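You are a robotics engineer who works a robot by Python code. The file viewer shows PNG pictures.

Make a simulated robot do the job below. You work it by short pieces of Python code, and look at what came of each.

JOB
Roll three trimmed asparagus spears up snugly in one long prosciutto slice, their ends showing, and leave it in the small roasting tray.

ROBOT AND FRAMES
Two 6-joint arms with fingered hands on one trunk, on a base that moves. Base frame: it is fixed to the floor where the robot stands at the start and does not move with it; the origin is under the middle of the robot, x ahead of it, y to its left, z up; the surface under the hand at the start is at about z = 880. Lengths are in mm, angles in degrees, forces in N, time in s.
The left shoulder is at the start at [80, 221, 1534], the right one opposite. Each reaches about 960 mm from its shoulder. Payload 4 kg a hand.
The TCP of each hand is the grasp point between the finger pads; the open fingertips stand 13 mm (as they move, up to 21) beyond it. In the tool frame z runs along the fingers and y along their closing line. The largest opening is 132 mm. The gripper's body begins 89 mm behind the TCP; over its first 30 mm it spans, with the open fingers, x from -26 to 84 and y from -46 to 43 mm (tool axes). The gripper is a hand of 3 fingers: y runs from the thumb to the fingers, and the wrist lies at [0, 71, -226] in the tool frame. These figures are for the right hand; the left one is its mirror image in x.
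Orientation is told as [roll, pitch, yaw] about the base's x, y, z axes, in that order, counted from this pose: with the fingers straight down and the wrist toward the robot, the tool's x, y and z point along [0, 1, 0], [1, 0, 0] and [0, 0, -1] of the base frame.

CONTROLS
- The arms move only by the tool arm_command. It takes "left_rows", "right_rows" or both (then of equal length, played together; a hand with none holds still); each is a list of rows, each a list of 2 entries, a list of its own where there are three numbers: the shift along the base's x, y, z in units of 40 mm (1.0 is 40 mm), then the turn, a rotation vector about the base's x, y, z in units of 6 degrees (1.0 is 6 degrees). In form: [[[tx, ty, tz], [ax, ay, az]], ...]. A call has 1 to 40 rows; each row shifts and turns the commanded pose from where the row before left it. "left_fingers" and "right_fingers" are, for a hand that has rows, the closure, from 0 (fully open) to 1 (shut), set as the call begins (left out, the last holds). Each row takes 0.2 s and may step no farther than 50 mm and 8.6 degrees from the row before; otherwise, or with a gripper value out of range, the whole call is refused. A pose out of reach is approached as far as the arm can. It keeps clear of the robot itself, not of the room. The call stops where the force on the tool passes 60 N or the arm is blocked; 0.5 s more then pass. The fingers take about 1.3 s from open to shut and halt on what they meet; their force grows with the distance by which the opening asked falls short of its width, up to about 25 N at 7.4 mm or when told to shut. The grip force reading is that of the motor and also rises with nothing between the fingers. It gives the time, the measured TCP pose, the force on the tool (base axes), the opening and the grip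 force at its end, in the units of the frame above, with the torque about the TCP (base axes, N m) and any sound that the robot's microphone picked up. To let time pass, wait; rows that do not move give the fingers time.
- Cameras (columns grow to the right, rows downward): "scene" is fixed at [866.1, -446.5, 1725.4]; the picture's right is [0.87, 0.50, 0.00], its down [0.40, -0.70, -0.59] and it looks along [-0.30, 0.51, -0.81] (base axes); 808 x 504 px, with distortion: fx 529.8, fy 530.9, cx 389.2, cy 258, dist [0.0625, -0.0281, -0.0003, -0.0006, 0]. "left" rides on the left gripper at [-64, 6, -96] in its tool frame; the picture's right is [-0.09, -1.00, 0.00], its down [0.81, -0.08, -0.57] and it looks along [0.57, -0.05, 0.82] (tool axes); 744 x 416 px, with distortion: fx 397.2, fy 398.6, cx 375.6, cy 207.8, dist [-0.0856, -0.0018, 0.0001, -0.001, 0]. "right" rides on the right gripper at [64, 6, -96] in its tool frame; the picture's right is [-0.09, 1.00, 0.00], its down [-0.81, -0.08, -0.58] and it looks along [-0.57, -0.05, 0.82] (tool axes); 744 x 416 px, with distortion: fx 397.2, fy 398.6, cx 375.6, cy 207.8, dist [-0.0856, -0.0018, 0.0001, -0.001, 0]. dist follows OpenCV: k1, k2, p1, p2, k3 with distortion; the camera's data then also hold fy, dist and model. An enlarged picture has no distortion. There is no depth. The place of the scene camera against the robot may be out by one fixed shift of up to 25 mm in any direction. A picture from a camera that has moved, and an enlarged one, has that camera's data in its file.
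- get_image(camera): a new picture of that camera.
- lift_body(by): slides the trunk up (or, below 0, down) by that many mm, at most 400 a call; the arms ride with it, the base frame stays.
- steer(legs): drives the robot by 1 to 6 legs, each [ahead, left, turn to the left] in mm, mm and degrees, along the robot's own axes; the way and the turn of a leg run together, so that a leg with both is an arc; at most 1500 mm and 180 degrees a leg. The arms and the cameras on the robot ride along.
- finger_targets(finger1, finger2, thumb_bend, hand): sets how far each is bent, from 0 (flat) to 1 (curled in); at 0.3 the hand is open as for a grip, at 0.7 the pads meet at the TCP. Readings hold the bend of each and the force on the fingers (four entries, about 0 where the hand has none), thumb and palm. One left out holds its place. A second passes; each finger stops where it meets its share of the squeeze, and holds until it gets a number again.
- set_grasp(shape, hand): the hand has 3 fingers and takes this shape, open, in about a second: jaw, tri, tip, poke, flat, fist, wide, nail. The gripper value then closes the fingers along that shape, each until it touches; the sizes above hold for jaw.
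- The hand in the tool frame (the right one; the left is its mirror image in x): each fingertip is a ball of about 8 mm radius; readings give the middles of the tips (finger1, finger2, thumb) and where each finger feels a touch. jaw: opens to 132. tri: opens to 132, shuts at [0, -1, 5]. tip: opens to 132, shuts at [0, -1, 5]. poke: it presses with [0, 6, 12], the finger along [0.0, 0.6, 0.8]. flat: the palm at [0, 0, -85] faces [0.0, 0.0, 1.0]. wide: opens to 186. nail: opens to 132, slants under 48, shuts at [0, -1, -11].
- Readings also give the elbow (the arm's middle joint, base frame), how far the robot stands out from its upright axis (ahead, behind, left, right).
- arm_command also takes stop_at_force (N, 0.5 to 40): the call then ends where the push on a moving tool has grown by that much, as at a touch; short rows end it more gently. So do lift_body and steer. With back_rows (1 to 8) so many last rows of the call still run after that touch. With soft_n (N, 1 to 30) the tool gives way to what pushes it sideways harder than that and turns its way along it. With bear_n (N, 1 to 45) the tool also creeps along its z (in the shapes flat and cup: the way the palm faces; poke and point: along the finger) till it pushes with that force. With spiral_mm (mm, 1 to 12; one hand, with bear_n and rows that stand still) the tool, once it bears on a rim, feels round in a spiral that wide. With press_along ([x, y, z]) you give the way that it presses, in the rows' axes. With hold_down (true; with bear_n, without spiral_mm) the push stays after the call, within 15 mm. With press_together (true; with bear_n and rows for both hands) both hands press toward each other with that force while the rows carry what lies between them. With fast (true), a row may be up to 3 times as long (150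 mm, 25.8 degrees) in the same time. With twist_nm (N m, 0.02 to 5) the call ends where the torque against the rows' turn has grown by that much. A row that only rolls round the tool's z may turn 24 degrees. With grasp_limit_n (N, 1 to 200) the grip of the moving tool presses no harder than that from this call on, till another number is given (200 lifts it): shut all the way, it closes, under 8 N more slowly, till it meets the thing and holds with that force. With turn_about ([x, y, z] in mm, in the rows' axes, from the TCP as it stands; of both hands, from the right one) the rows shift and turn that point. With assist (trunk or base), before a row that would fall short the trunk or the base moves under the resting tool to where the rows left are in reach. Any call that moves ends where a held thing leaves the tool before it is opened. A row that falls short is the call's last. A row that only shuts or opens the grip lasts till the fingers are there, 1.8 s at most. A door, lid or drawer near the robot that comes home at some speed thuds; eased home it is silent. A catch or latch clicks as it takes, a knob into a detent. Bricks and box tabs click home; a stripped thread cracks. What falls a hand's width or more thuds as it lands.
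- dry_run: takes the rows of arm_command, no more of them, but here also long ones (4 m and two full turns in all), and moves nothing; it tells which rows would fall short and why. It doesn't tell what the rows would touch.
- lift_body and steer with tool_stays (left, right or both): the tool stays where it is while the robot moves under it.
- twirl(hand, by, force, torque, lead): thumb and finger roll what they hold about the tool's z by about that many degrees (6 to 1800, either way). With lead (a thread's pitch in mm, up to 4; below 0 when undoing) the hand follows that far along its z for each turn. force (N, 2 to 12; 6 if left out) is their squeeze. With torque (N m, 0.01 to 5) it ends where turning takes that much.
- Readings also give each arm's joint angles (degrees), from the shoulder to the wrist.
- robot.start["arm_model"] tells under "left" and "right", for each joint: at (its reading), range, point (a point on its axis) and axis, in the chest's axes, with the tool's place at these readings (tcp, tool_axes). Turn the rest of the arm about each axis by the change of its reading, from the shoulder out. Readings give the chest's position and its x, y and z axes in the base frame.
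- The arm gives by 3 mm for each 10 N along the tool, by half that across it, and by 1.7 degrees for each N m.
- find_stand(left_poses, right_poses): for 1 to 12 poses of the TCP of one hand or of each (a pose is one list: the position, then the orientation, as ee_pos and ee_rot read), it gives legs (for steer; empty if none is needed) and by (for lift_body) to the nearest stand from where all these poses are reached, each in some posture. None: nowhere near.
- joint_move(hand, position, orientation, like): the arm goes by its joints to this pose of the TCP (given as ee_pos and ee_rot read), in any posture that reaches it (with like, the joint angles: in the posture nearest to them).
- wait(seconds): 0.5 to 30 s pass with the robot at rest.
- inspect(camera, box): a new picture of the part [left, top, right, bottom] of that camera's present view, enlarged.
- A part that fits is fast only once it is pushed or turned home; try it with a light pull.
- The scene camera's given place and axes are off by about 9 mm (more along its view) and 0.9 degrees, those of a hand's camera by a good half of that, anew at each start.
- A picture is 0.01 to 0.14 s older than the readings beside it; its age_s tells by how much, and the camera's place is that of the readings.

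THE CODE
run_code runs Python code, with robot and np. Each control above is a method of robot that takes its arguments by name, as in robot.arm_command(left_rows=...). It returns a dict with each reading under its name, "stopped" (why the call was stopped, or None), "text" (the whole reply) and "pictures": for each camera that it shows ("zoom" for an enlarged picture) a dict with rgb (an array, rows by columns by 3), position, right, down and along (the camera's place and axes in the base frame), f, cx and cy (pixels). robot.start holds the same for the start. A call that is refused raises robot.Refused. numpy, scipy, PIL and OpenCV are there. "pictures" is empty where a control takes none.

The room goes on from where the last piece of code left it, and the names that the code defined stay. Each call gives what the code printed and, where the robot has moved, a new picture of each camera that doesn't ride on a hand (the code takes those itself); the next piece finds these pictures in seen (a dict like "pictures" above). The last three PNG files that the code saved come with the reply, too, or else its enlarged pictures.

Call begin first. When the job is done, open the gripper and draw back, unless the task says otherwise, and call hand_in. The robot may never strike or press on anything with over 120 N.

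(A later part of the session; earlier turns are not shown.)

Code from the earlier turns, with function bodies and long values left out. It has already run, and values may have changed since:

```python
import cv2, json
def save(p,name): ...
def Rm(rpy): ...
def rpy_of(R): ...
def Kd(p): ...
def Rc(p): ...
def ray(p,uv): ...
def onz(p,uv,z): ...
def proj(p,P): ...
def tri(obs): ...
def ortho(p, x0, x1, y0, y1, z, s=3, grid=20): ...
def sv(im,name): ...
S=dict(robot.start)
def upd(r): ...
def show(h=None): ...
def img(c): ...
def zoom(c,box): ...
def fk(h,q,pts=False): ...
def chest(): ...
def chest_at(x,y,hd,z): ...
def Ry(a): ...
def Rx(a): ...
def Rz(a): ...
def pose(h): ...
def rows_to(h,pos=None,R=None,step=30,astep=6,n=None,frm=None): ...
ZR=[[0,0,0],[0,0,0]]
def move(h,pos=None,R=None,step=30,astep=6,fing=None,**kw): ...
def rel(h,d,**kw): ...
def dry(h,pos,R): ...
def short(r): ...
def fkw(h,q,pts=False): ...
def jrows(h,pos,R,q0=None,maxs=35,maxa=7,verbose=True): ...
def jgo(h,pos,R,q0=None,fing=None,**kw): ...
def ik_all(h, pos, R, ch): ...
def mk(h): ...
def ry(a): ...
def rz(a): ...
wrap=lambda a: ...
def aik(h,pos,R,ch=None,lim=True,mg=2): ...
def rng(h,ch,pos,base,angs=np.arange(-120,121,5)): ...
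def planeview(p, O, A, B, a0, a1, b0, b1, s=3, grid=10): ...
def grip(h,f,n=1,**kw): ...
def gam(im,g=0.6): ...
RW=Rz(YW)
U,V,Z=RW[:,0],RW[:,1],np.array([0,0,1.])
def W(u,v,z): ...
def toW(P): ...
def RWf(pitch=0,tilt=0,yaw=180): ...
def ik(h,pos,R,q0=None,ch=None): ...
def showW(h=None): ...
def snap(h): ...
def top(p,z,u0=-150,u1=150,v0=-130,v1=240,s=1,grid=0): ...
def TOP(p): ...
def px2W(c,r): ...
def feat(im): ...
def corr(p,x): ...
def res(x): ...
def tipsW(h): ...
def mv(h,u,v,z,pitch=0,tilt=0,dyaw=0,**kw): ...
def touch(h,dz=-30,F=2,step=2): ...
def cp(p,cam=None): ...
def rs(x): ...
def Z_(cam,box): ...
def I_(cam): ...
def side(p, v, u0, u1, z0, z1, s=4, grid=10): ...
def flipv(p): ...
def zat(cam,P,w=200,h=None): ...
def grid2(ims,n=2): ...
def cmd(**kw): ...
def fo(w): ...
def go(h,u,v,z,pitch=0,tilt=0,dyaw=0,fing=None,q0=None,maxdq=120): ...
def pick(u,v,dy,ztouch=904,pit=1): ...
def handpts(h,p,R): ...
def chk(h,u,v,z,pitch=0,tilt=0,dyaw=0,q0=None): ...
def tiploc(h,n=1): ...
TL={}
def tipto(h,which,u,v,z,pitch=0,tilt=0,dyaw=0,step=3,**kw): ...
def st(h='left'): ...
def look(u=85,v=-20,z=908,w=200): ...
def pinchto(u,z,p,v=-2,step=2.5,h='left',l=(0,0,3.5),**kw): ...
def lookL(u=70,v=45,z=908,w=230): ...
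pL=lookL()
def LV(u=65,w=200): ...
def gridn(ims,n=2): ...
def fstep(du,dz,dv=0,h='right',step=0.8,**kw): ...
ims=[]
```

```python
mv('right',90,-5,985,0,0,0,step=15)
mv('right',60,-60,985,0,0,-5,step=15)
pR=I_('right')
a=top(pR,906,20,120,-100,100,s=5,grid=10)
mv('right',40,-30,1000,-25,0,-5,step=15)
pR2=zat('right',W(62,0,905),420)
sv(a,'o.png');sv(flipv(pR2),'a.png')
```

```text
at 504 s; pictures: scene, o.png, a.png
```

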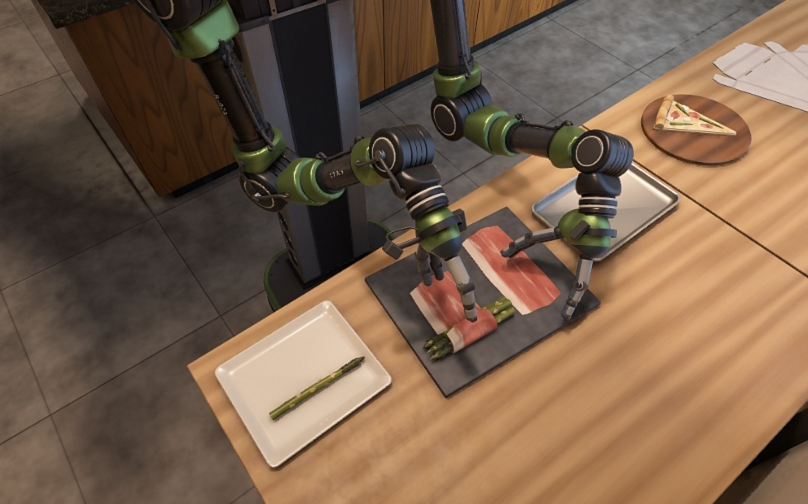

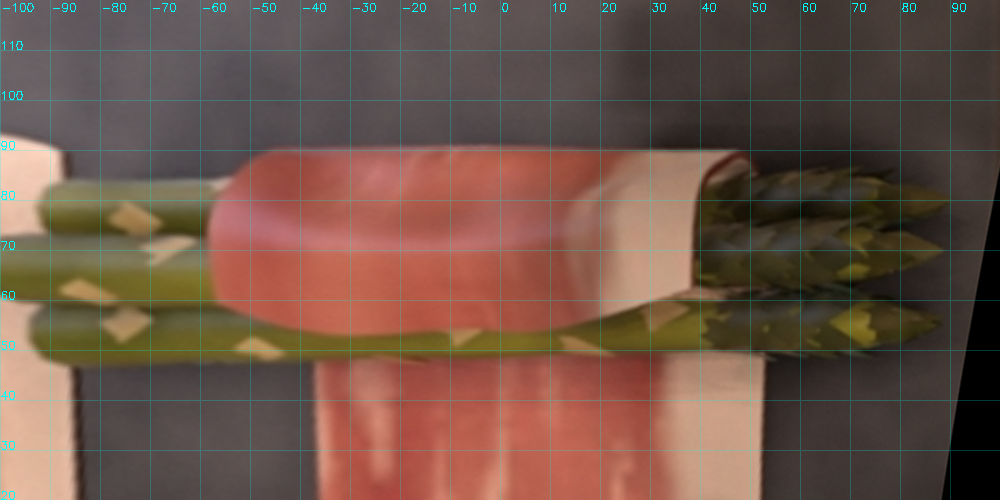

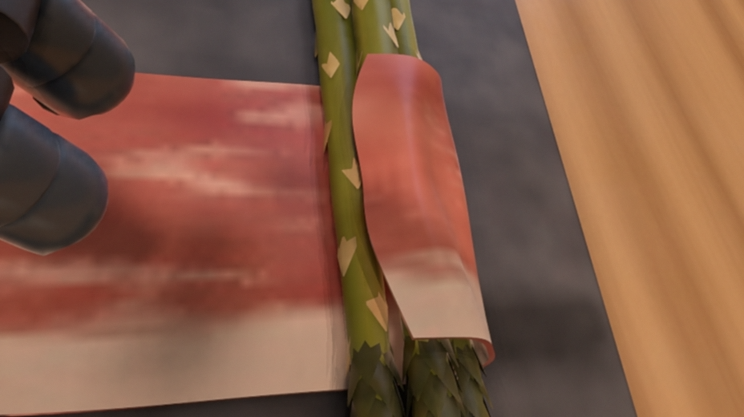

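```python
def two(h,f,t,v=-2,dyaw=0.7,close=True,step=1.0,lim=2.5,tilt=0):
    # put finger-ball centre at f=(u,z), thumb-ball centre at t=(u,z)
    f=np.array(f,float);t=np.array(t,float);d=t-f;w=np.linalg.norm(d)-16.6
    p=-np.degrees(np.arctan2(d[1],d[0]))+np.degrees(0.9/np.linalg.norm(d))
    R=RWf(p,tilt,180+dyaw);m=(f+t)/2
    r=move(h,W(m[0],v,m[1])-R@np.array([0,-0.4,4.8]),R,step=step,astep=max(1.5,step/3))
    if close: r=cmd(**{h+'_rows':[ZR]*2,h+'_fingers':fo(w)},grasp_limit_n=lim)
    return r
def st(h='left'):
    t=tipsW(h);print(h,'thumb',t[2],'fing',(t[0]+t[1])/2,'w',S[h+'_width'],'gf',S[h+'_finger_force'],'F',np.array(S[h+'_ft_force'])@RW,'ff',[S[h+'_finger forces'][i] for i in(0,1,4)])
def LV(u=65,w=230,v=47):
    p=zat('left',W(u,45,908),w)
    return cv2.resize(side(p,v,u-45,u+45,880,935,s=8.3,grid=5),(744,456))
two('right',(39,950),(102,950),step=12)
two('right',(39,914),(102,914),step=6)
two('right',(39.5,905.3),(101,904.3),step=2);st('right')
ims=[LV()]
for t in [(96.5,904.3),(92.5,905.3),(89,906.5)]:
    two('right',(41,905.3),t);st('right');ims.append(LV())
sv(gridn(ims),'a.png')
```

```text
right thumb [101.7  -0.2 904.9] fing [ 39.7  -1.2 905.4] w 44.5 gf 0.0 F [ 1.  -0.   0.4] ff [0.0, 0.1, 0.0]
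right thumb [ 97.7  -2.6 907.6] fing [ 41.4  -3.  908.3] w 39.3 gf 0.2 F [ 0.3 -0.1  1.7] ff [0.2, 0.4, 0.0]
right thumb [ 93.5  -1.2 905.2] fing [ 41.7  -2.6 904.7] w 35.6 gf 0.0 F [-1.3  0.   1.1] ff [0.0, 0.4, 0.1]
right thumb [ 88.7  -0.6 907.2] fing [ 39.4  -2.1 904.7] w 30.5 gf 0.1 F [-0.2  0.1  1.7] ff [0.3, 0.2, 0.0]
at 521 s; pictures: scene, a.png
```

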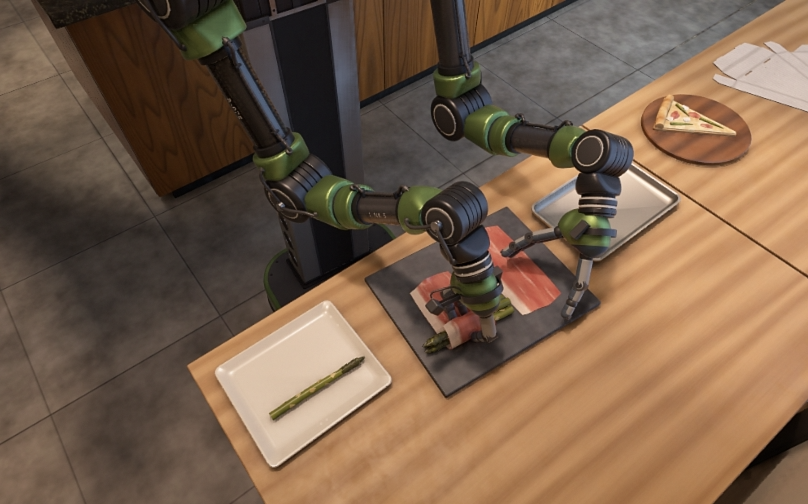

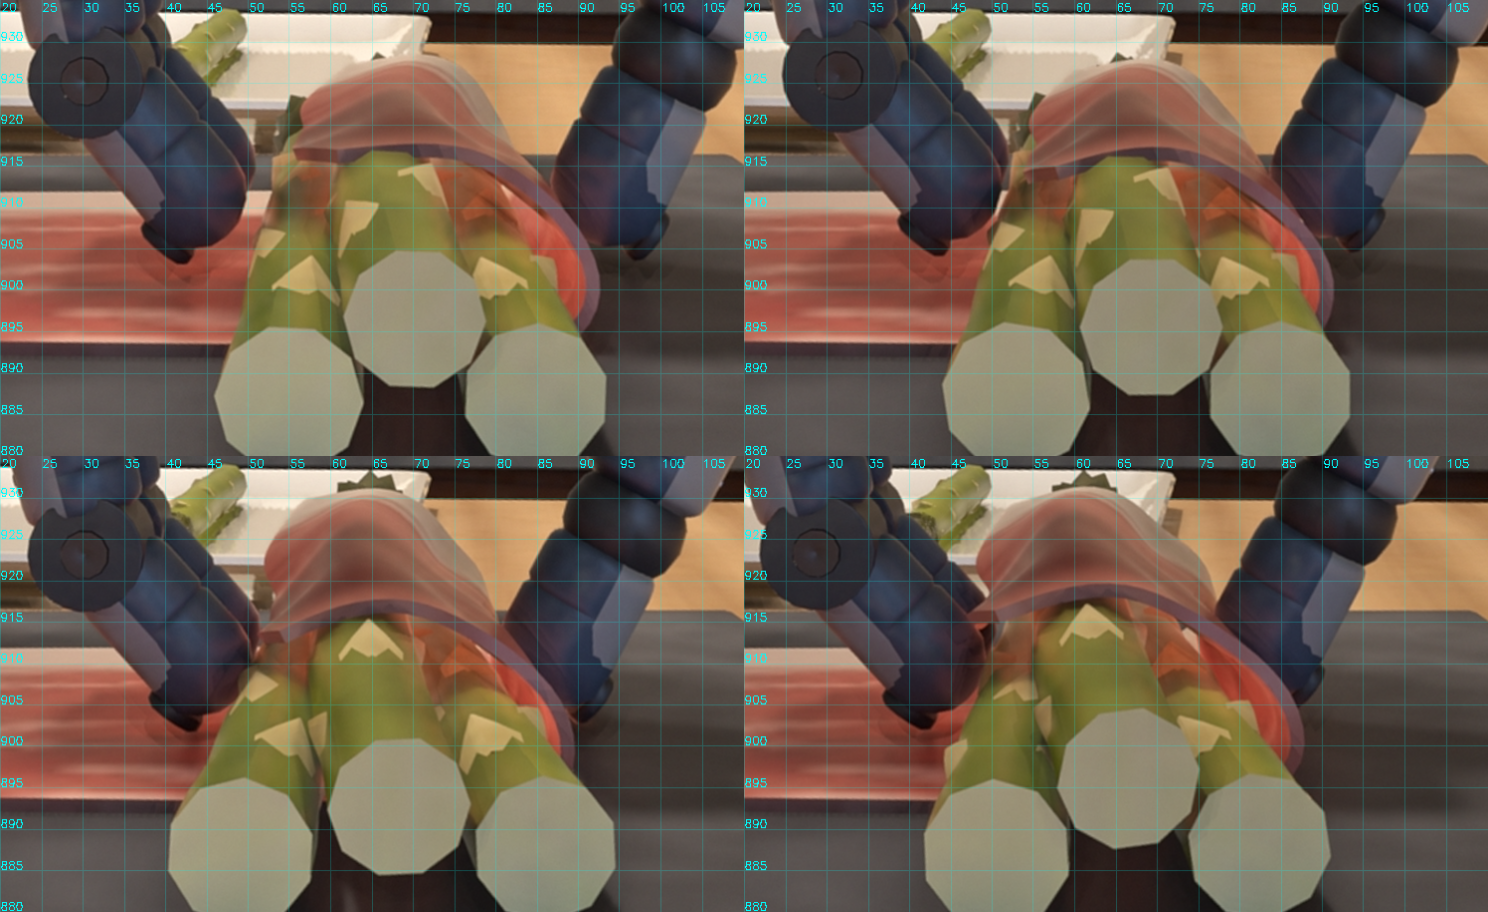

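```python
ims=[]
for t in [(85.5,907.5),(82.5,908.5),(79.5,909)]:
    two('right',(40.5,905.3),t);st('right');ims.append(LV(60))
ims.append(cv2.resize(flipv(I_('right')),(744,456)))
sv(gridn(ims),'a.png')
```

```text
right thumb [ 86.   -0.5 908. ] fing [ 40.9  -1.2 904.5] w 31.0 gf 2.6 F [ 0.   0.  -0.2] ff [0.2, 0.7, 0.0]
right thumb [ 84.6  -3.1 910.2] fing [ 39.9  -3.1 905.3] w 30.7 gf 3.0 F [-0.5  0.9  1.2] ff [0.2, 0.8, 0.1]
right thumb [ 82.3  -1.7 908.9] fing [ 37.7  -1.8 903.4] w 30.3 gf 2.3 F [ 0.6 -0.9  2.8] ff [0.5, 0.9, 0.0]
at 528 s; pictures: scene, a.png
```

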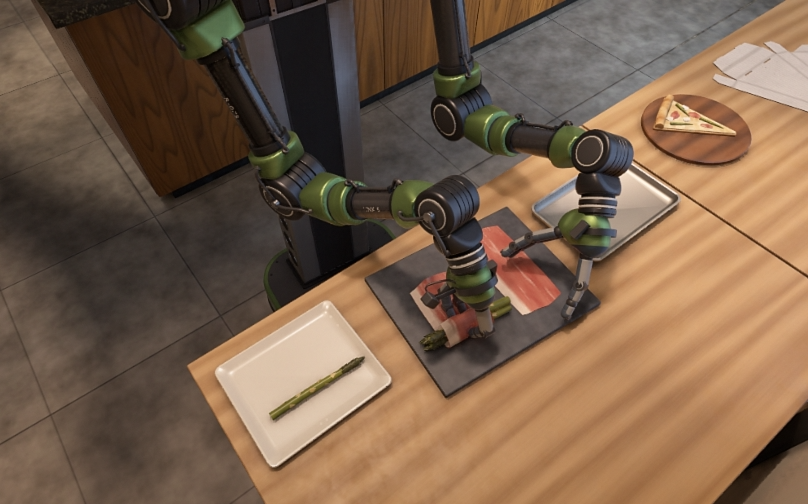

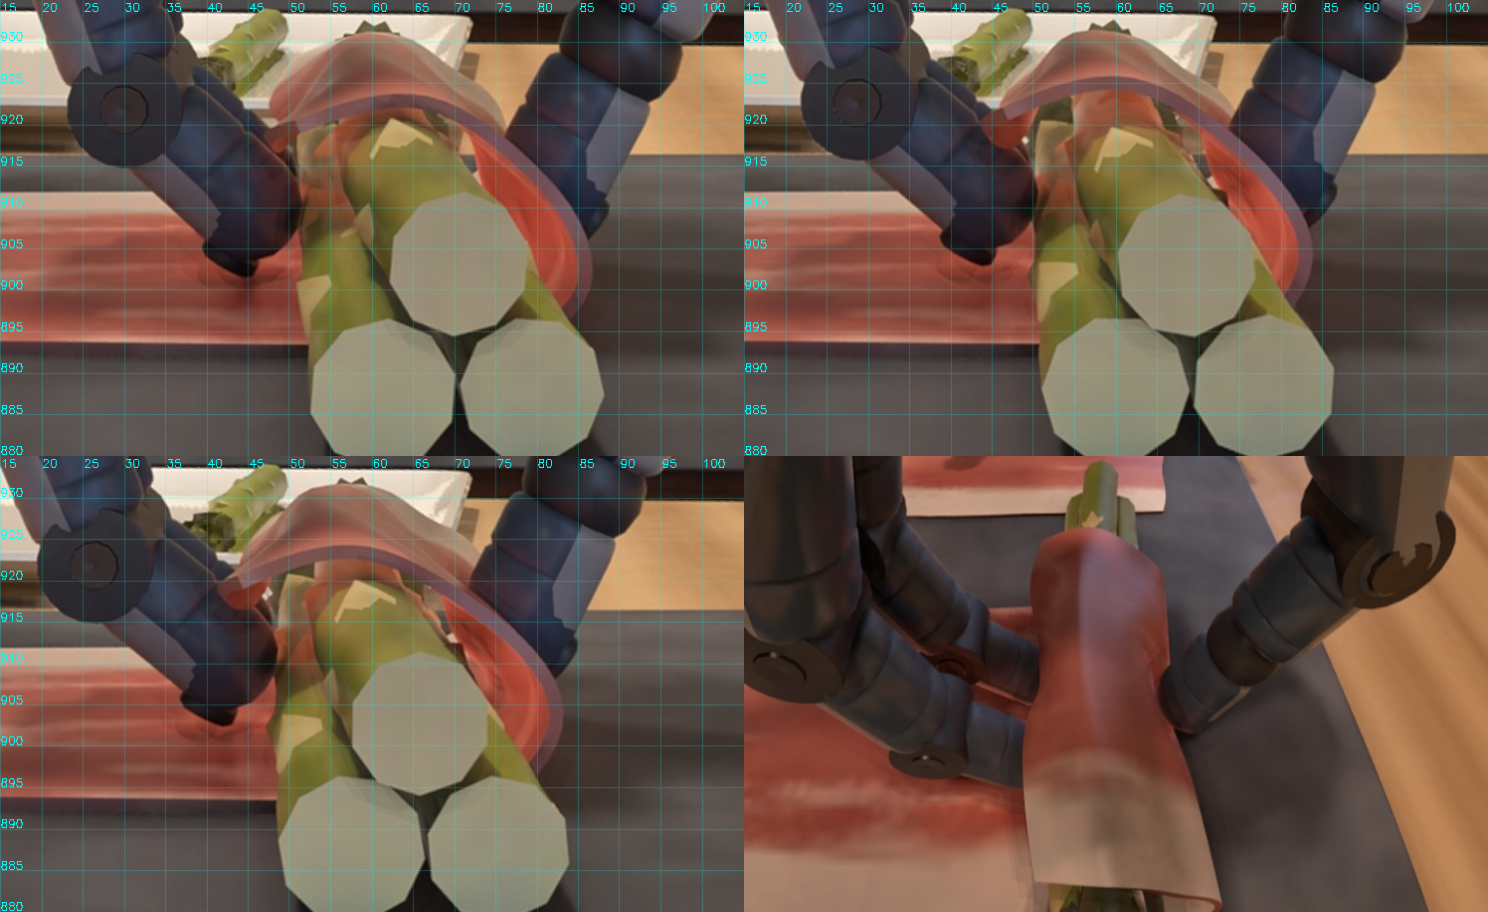

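```python
pL=zat('left',W(62,70,905),260)
a=cv2.resize(side(pL,88,15,105,880,935,s=8.3,grid=5),(744,456))
pS=Z_('scene',[400,290,530,380])
b=top(pS,905,20,110,-110,110,s=4,grid=10)
pR=I_('right');c=top(pR,910,20,110,-110,110,s=4,grid=10)
sv(a,'a.png');sv(np.vstack([b,c]),'o.png');print(tipsW('right'))
```

```text
[[ 37.1 -13.8 904.2]
 [ 38.4  10.3 902.6]
 [ 82.3  -1.7 908.9]]
at 528 s; pictures: a.png, o.png
```

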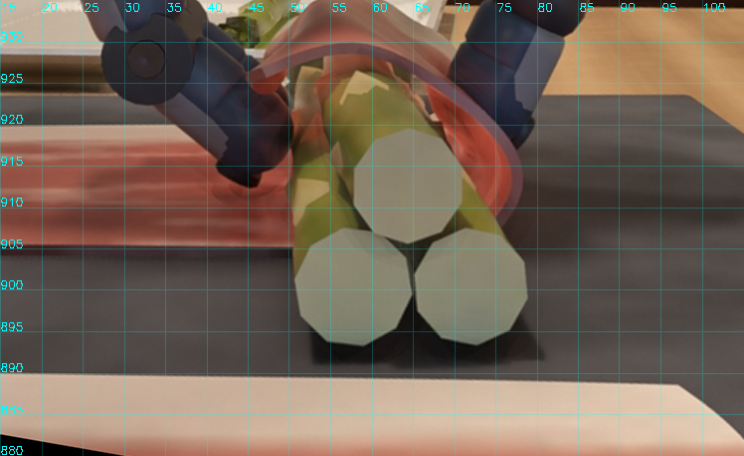

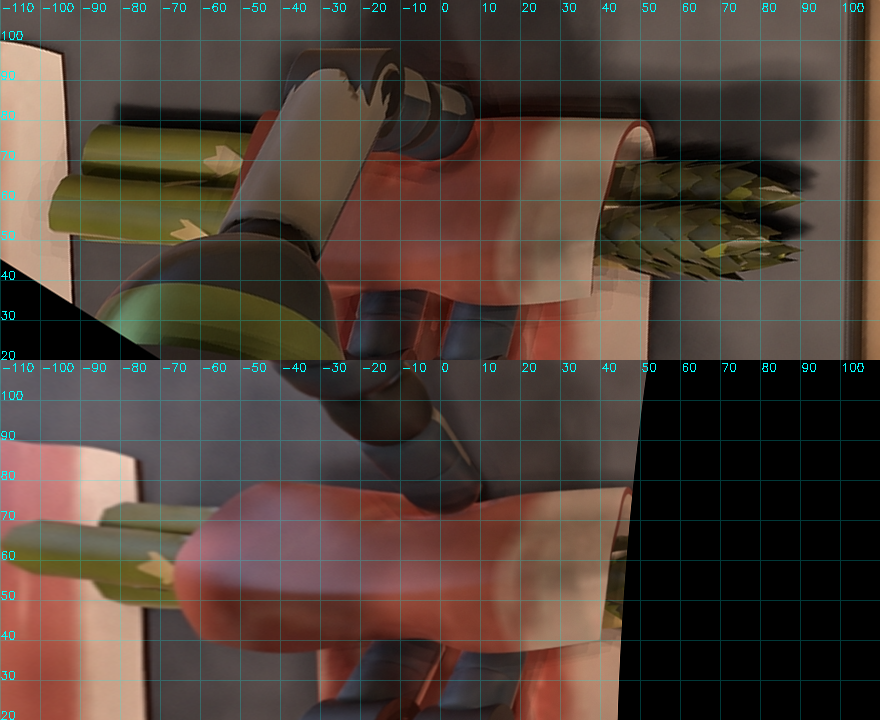

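```python
p0,Rr=pose('right')
move('right',p0+0.5*Z,Rz(3.8)@Rr,astep=0.8);st('right')
ims=[LV(60)]
# back the fingers off, thumb stays
def reopen(h,w,du,dz=0,n=3):
    d=du*U+dz*Z
    return cmd(**{h+'_rows':[[list(d/n/40),[0,0,0]]]*n,h+'_fingers':fo(w)})
reopen('right',36,-2.5,0.5);st('right');ims.append(LV(60))
reopen('right',44,-4,0.5);st('right');ims.append(LV(60))
ims.append(cv2.resize(top(Z_('scene',[400,290,530,380]),905,10,110,-90,90,s=4,grid=10),(744,456)))
sv(gridn(ims),'a.png')
```

```text
right thumb [ 82.1   0.3 910.3] fing [ 37.9  -2.9 905.7] w 30.1 gf 2.9 F [ 0.  -0.7  0. ] ff [0.3, 0.3, 0.0]
right thumb [ 82.9   1.  910.9] fing [ 33.3  -2.8 906. ] w 34.8 gf 1.0 F [-0.5  0.2  0.9] ff [0.4, 0.2, 0.0]
right thumb [ 82.8   0.6 911. ] fing [ 22.7  -4.5 905.1] w 44.9 gf 0.1 F [-0.4  0.   0.1] ff [0.0, 0.0, 0.0]
at 533 s; pictures: scene, a.png
```

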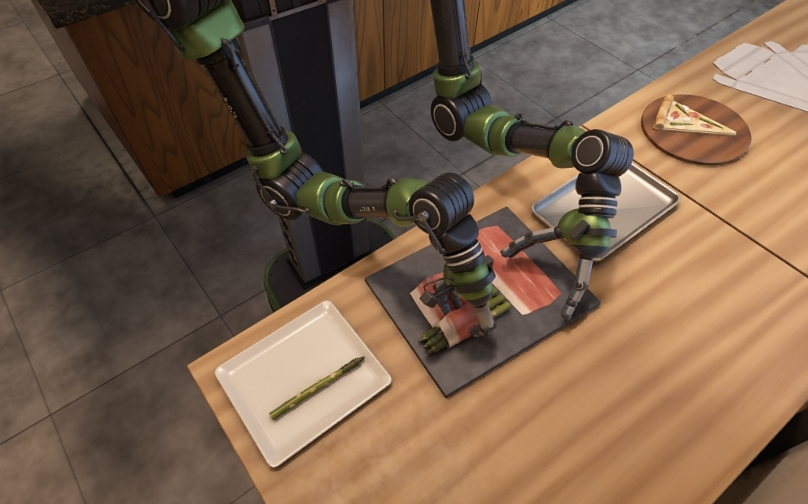

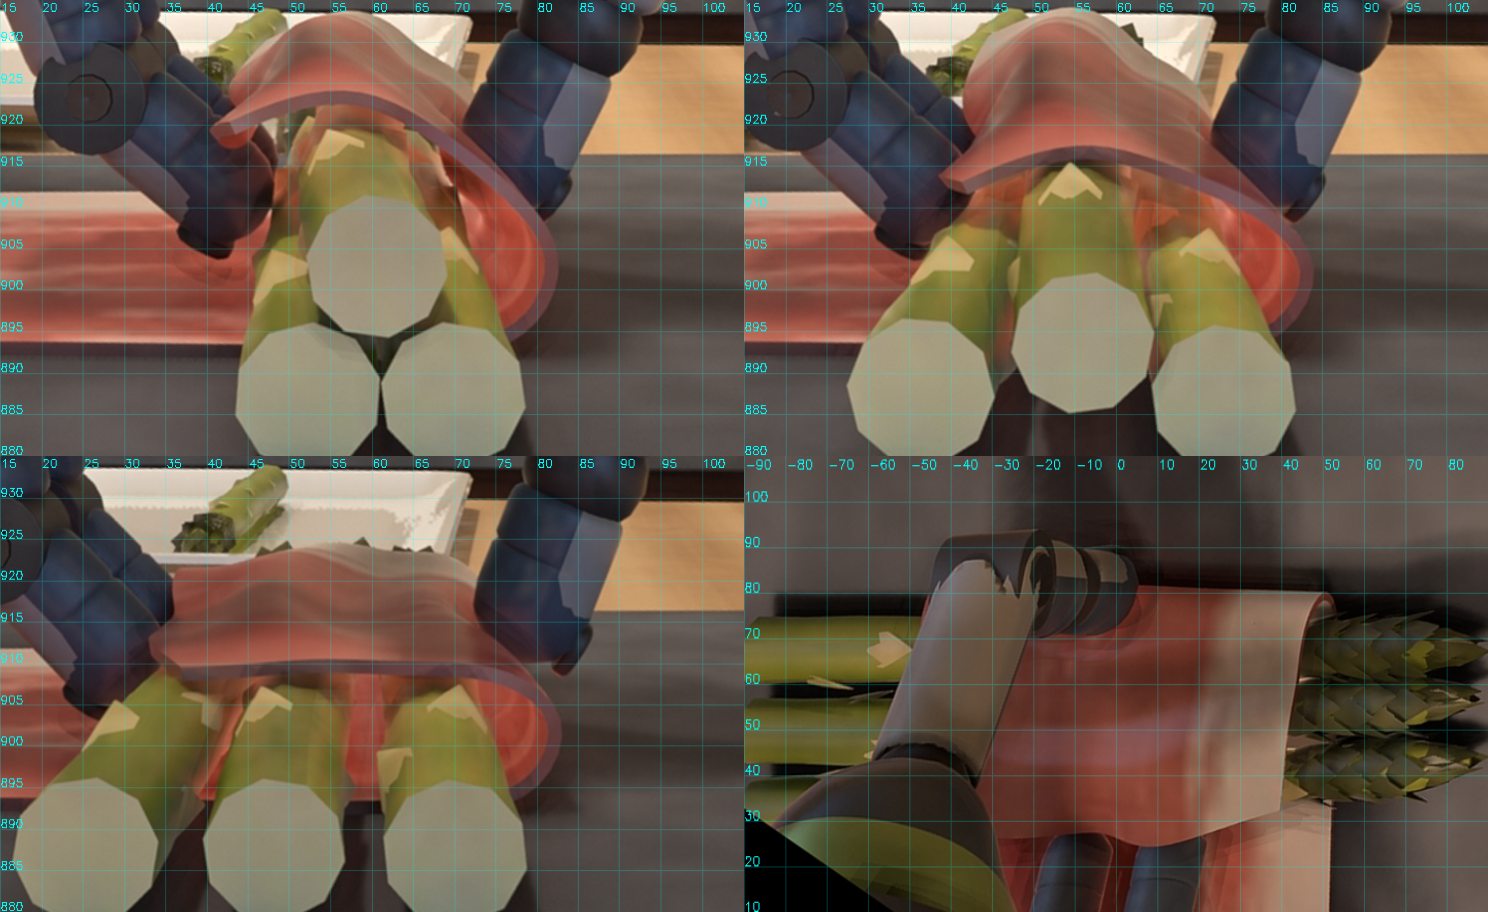

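```python
reopen('right',52,-4,1)
rel('right',[0,0,32],step=5)
grip('right',0,4);TL['right']=tiploc('right');print(TL['right'])
mv('left',48,150,926,0,-42,4,step=8)
tipto('right','f',66,-2,945,5,0,1.5,step=12)
tipto('right','f',66,-2,923,5,0,1.5,step=5)
ims=[LV(50)]
touch('right',-10,1.2,0.7);st('right');ims.append(LV(50))
for k in range(2):
    r=cmd(right_rows=[[list(-U*1.4/40),[0,0,0]]]*6,bear_n=1.5,press_along=[0,0,-1]);st('right');ims.append(LV(50))
sv(gridn(ims),'a.png')
```

```text
[[ 12.2  74.4   4.9]
 [-12.2  74.5   4.9]
 [  0.7 -75.5   3.6]]
NOTE: ["stopped in row 9 (right hand): the force on the tool changed by as much as was asked; the commanded pose now lies on the row's line, as far along as the tool go"]
right thumb [217.    1.3 906.8] fing [ 67.5  -1.9 918.3] w 131.4 gf 0.1 F [ 0.5 -0.9  1.6] ff [0.0, 0.1, 0.0]
right thumb [208.9   2.2 906.8] fing [ 59.4  -1.3 918.3] w 131.5 gf 0.0 F [-0.3 -0.1  0.3] ff [0.0, 0.1, 0.0]
right thumb [201.    2.6 906. ] fing [ 51.5  -0.9 917.5] w 131.5 gf 0.0 F [1.6 0.  1.2] ff [0.0, 0.0, 0.0]
at 548 s; pictures: scene, a.png
```

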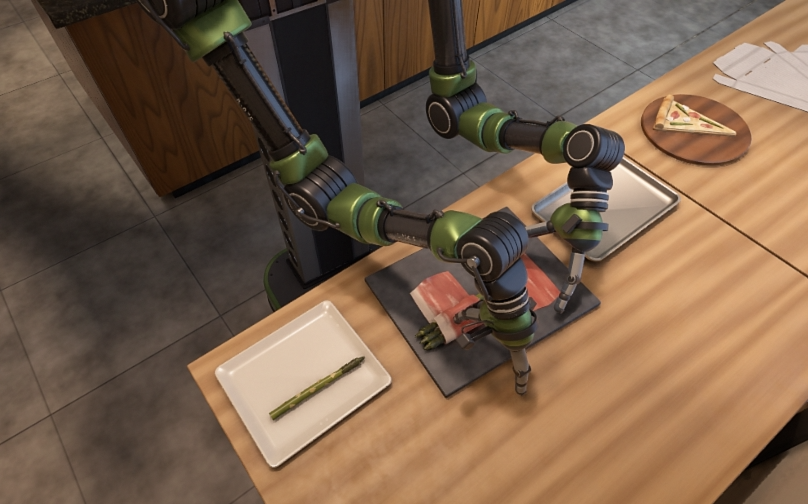

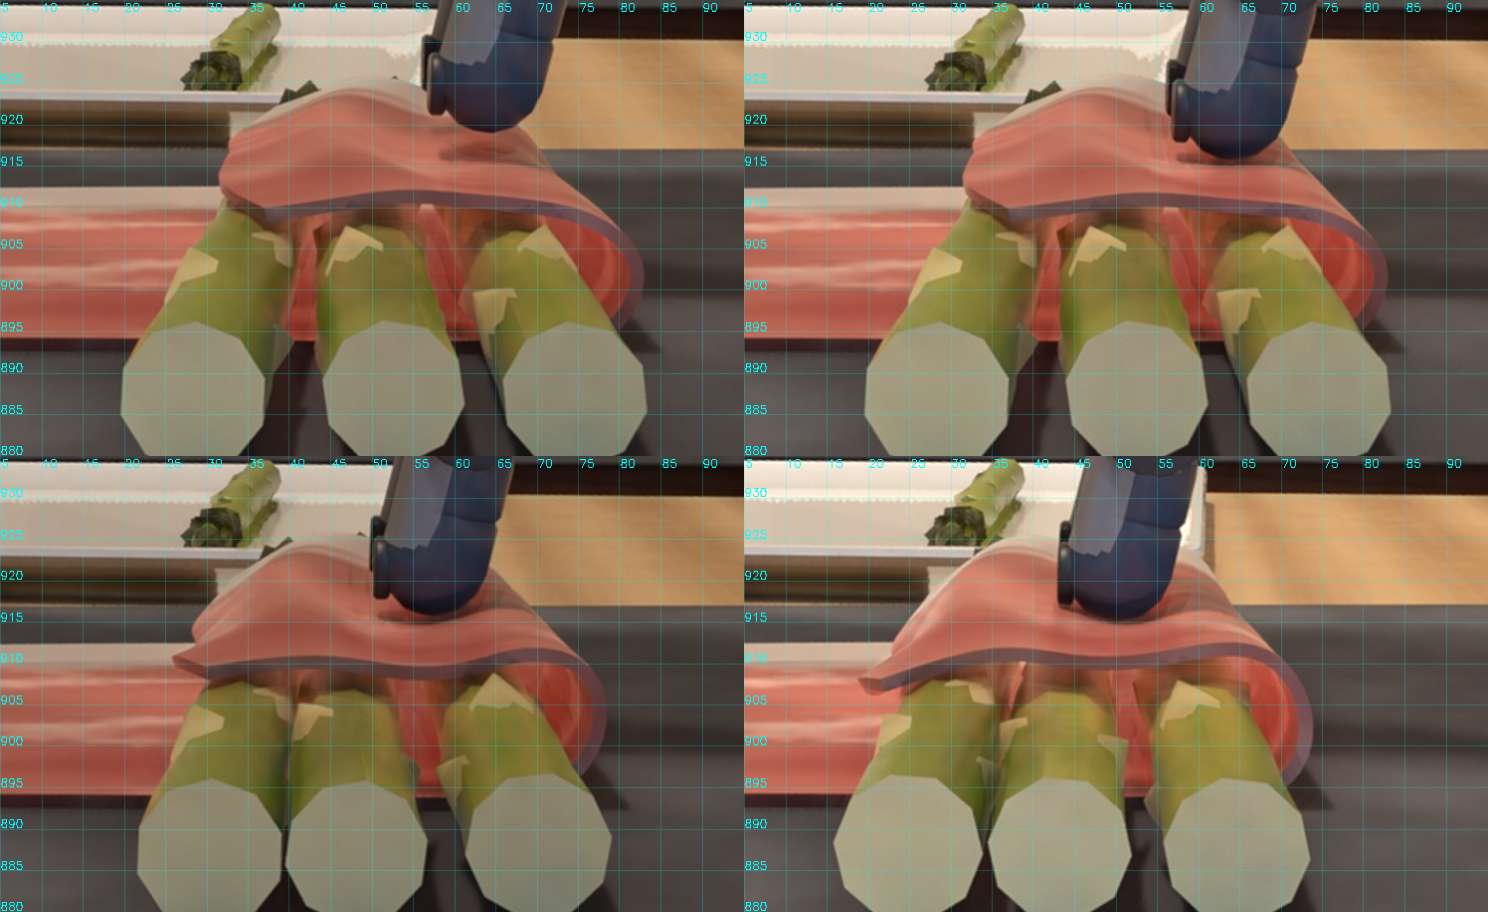

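```python
rel('right',[0,0,25],step=5)
mv('left',40,150,926,0,-42,4,step=8)
two('right',(21,945),(85,932),step=12,dyaw=1.0)
two('right',(21,922),(85,909),step=5,dyaw=1.0);st('right')
ims=[LV(45)]
for f,t in [((19.5,915),(84,905)),((16,910),(82,904.5)),((14.5,905.5),(80,904.5))]:
    two('right',f,t,dyaw=1.0);st('right');ims.append(LV(45))
sv(gridn(ims),'a.png')
```

```text
right thumb [ 88.1  -0.8 908.2] fing [ 22.   -2.3 921.4] w 49.3 gf 0.0 F [0.5 0.3 0.5] ff [0.0, 0.0, 0.0]
right thumb [ 85.2   0.2 906. ] fing [ 18.6  -1.4 916. ] w 49.3 gf 0.0 F [ 0.4 -0.1 -0.1] ff [0.1, 0.1, 0.0]
right thumb [ 81.3  -3.6 905. ] fing [ 14.2  -4.8 910.6] w 49.3 gf 0.0 F [ 0.   0.6 -0.1] ff [0.0, 0.0, 0.0]
right thumb [ 82.1  -1.1 904.5] fing [ 14.7  -2.4 905.4] w 49.6 gf 0.0 F [ 0.1 -0.3  0.3] ff [0.0, 0.0, 0.1]
at 563 s; pictures: scene, a.png
```

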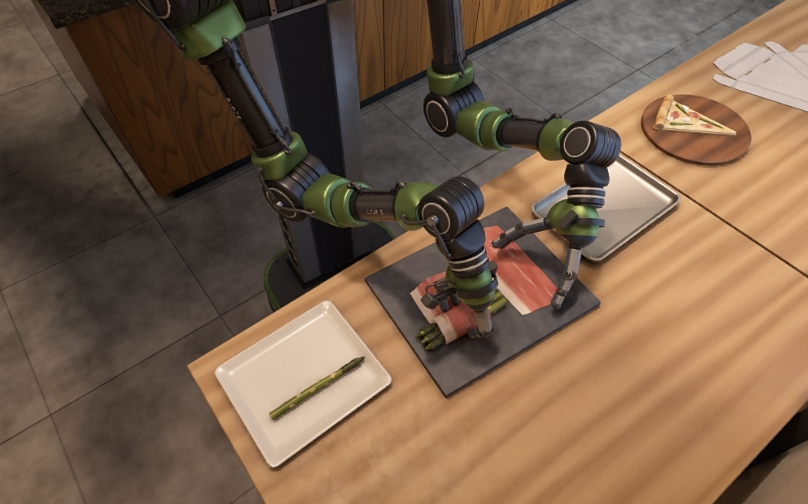

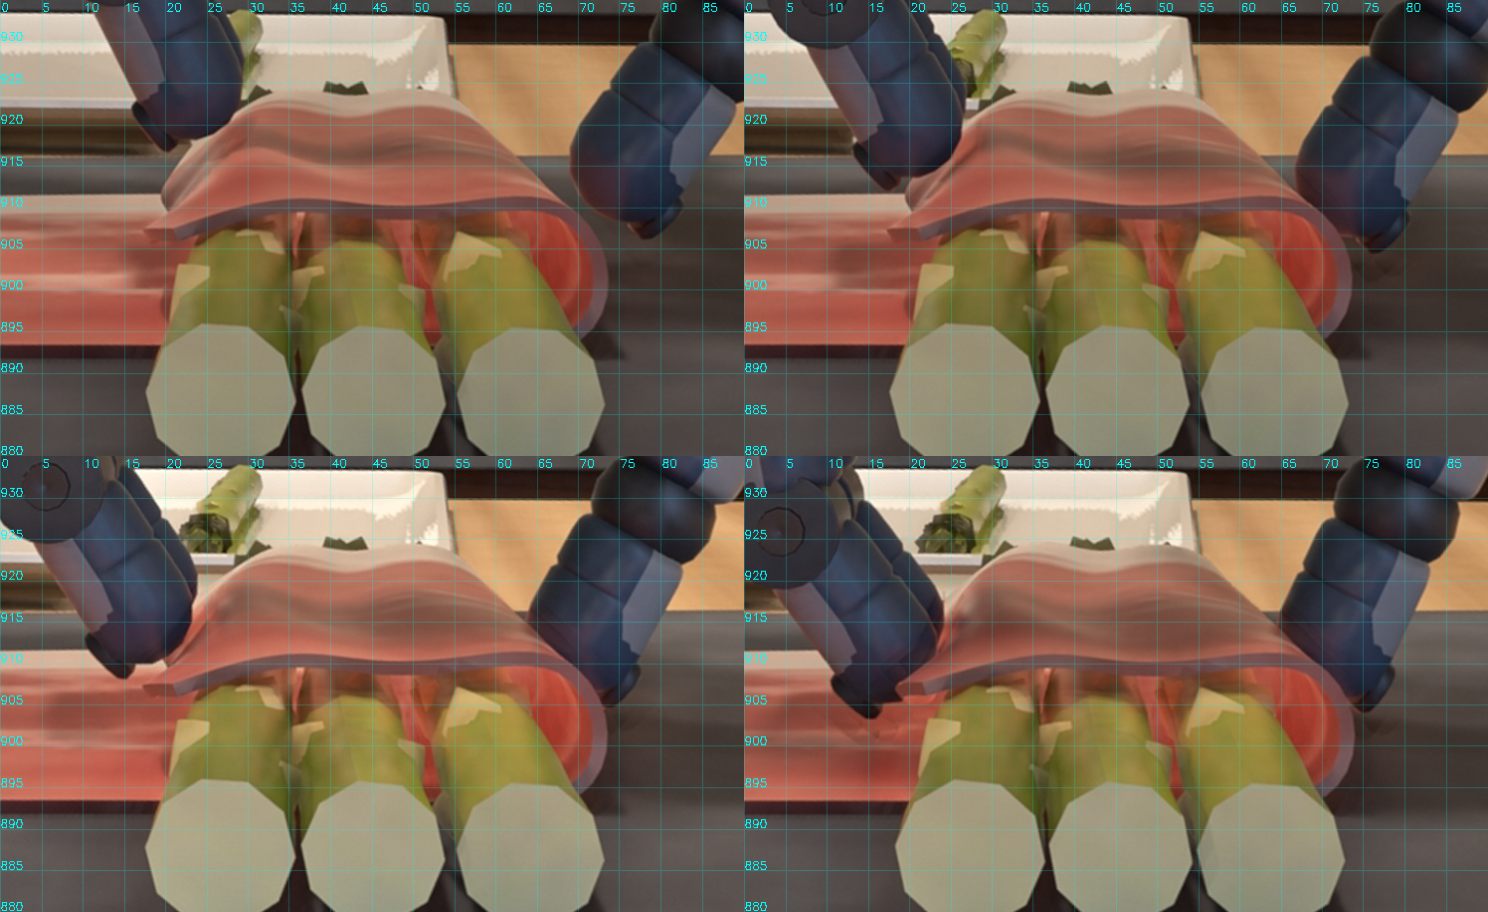

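```python
a=cv2.resize(flipv(I_('right')),(744,456))
# thumb away, fingers stay
rel('right',1.5*U,step=0.8)
for k in range(3):
    reopen('right',S['right_width']+10,5,0,n=2)
st('right');ims=[a,LV(50)]
for k in range(2):
    fstep(7,0,step=1.0);ims.append(LV(50))
sv(gridn(ims),'a.png')
```

```text
right thumb [112.   -0.8 903.9] fing [ 15.7  -2.6 906.4] w 78.7 gf 0.1 F [-0.   0.1  0.2] ff [0.0, 0.0, 0.1]
fing [ 23.4  -3.1 905.9] F [-0.9 -0.   1.2] ff [0.0, 0.0]
fing [ 30.9  -1.9 906. ] F [-1.1 -0.8  0.7] ff [0.0, 0.0]
at 570 s; pictures: scene, a.png
```

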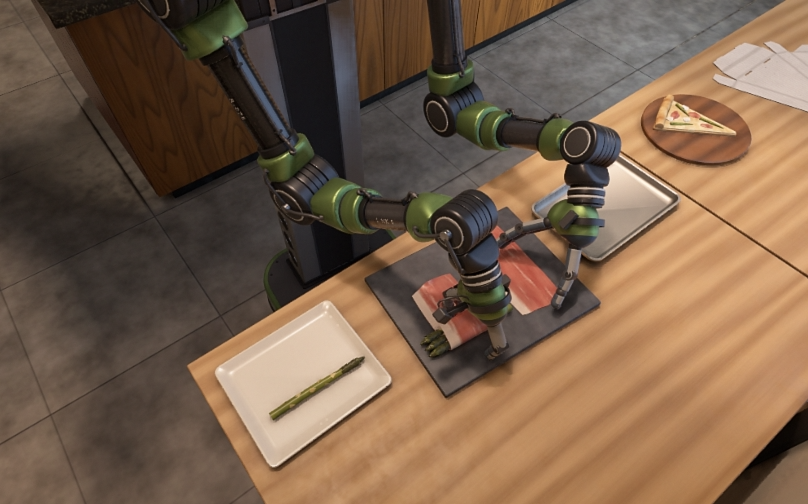

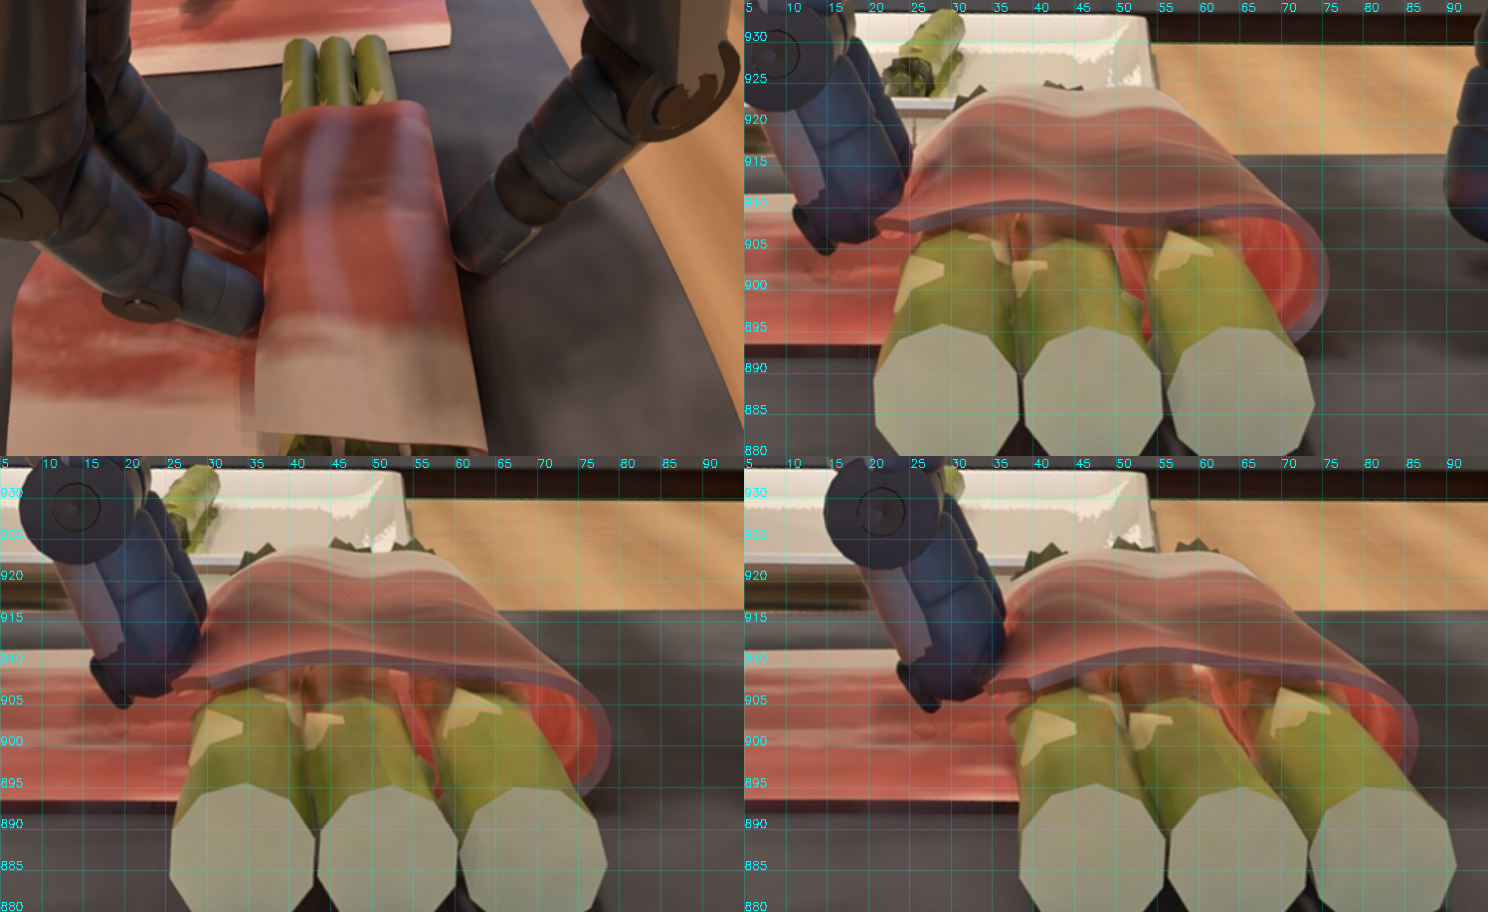

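```python
fstep(-5,1,step=1.5)
rel('right',[0,0,45],step=8)
ims=[LV(55)]
mv('right',0,-55,975,-45,0,-15,step=15,fing=fo(90))
pR=zat('right',W(42,0,902),330);ims.append(cv2.resize(flipv(pR),(744,456)))
mv('left',-5,140,930,0,-40,30,step=10)
pL=zat('left',W(40,10,902),220);ims.append(cv2.resize(flipv(pL),(744,456)))
ims.append(cv2.resize(top(Z_('scene',[380,250,540,380]),900,-70,110,-147,147,s=2.5,grid=10),(744,456)))
sv(gridn(ims),'a.png');showW()
```

```text
fing [ 24.4  -2.7 905.8] F [ 0.4  0.5 -0.5] ff [0.0, 0.0]
left W [ -5.3 141.3 930. ] pitch,tilt,dyaw [  0.1 -39.6  29.7] F [-0.7 -0.8  1.1] w 131.9 gf 0.0 ff [0.0, 0.0, 0.1, 0.0, 0.0, 0.0] J [   1.3    3.6  119.3   15.   -88.2 -135.4]
right W [ -0.7 -57.6 977. ] pitch,tilt,dyaw [-45.2   0.4 -14.9] F [-0.2 -0.3  0.2] w 91.8 gf 0.0 ff [0.0, 0.1, 0.0, 0.1, 0.1, 0.1] J [ -34.2  -13.6  129.9  -59.3  -53.  -118.5]
at 577 s; pictures: scene, a.png
```

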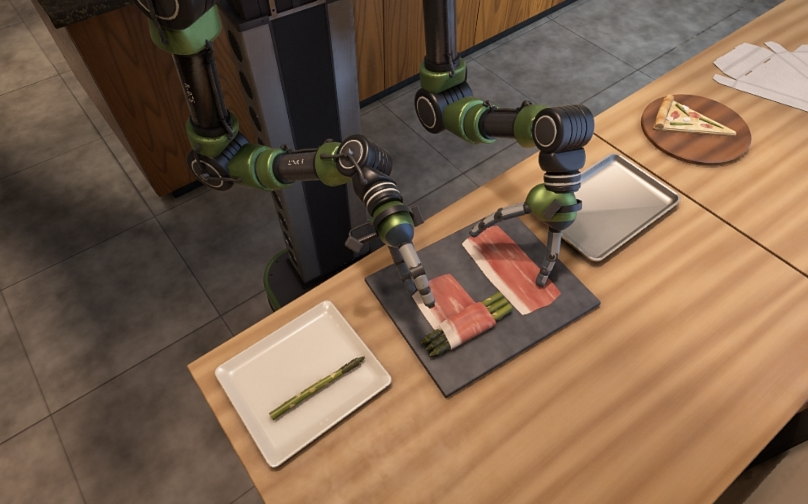

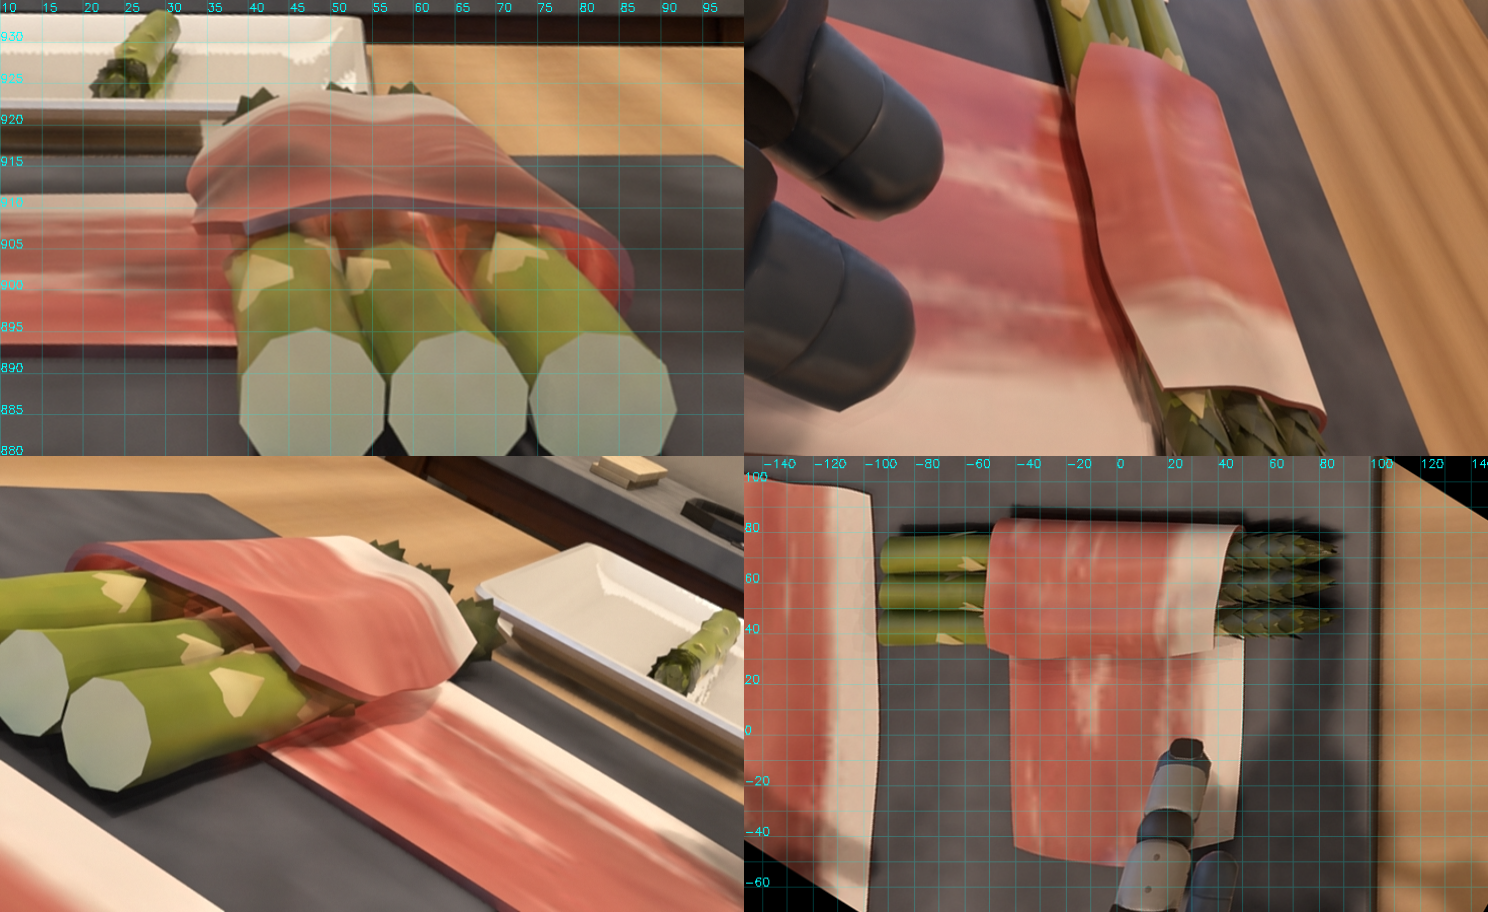

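```python
mv('left',42,150,926,0,-42,4,step=10)
mv('right',60,-20,985,0,0,0,step=20,fing=0)
tipto('right','f',72,-2,940,5,0,1.0,step=15)
tipto('right','f',72,-2,922,5,0,1.0,step=5)
touch('right',-8,1.2,0.7);st('right');ims=[]
def drag(d,F=1.5,step=1.4,dv=0):
    n=int(np.ceil(abs(d)/step))
    r=cmd(right_rows=[[list((U*d+V*dv)/n/40),[0,0,0]]]*n,bear_n=F,press_along=[0,0,-1]);st('right');return r
for k in range(4):
    drag(-9.5);ims.append(LV(42))
sv(gridn(ims),'a.png')
```

```text
NOTE: ["stopped in row 9 (right hand): the force on the tool changed by as much as was asked; the commanded pose now lies on the row's line, as far along as the tool go"]
right thumb [222.4  -0.3 905.9] fing [ 72.5  -2.2 917.6] w 132.0 gf 0.0 F [-0.6  0.6  1.5] ff [0.0, 0.1, 0.0]
right thumb [214.5   0.4 906.2] fing [ 64.5  -1.4 917.1] w 132.0 gf 0.0 F [ 0.5 -0.2  1.1] ff [0.0, 0.0, 0.0]
right thumb [204.5   1.2 905.2] fing [ 54.8  -1.  916.7] w 131.8 gf 0.1 F [-0.2 -1.1  1.8] ff [0.0, 0.0, 0.0]
right thumb [195.5  -1.1 906.4] fing [ 46.3  -3.2 917.5] w 131.9 gf 0.0 F [0.1 0.4 2.6] ff [0.0, 0.0, 0.1]
right thumb [185.7   0.2 906. ] fing [ 36.   -2.1 916.6] w 131.9 gf 0.1 F [-0.5  0.7  0.9] ff [0.0, 0.0, 0.1]
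at 594 s; pictures: scene, a.png
```

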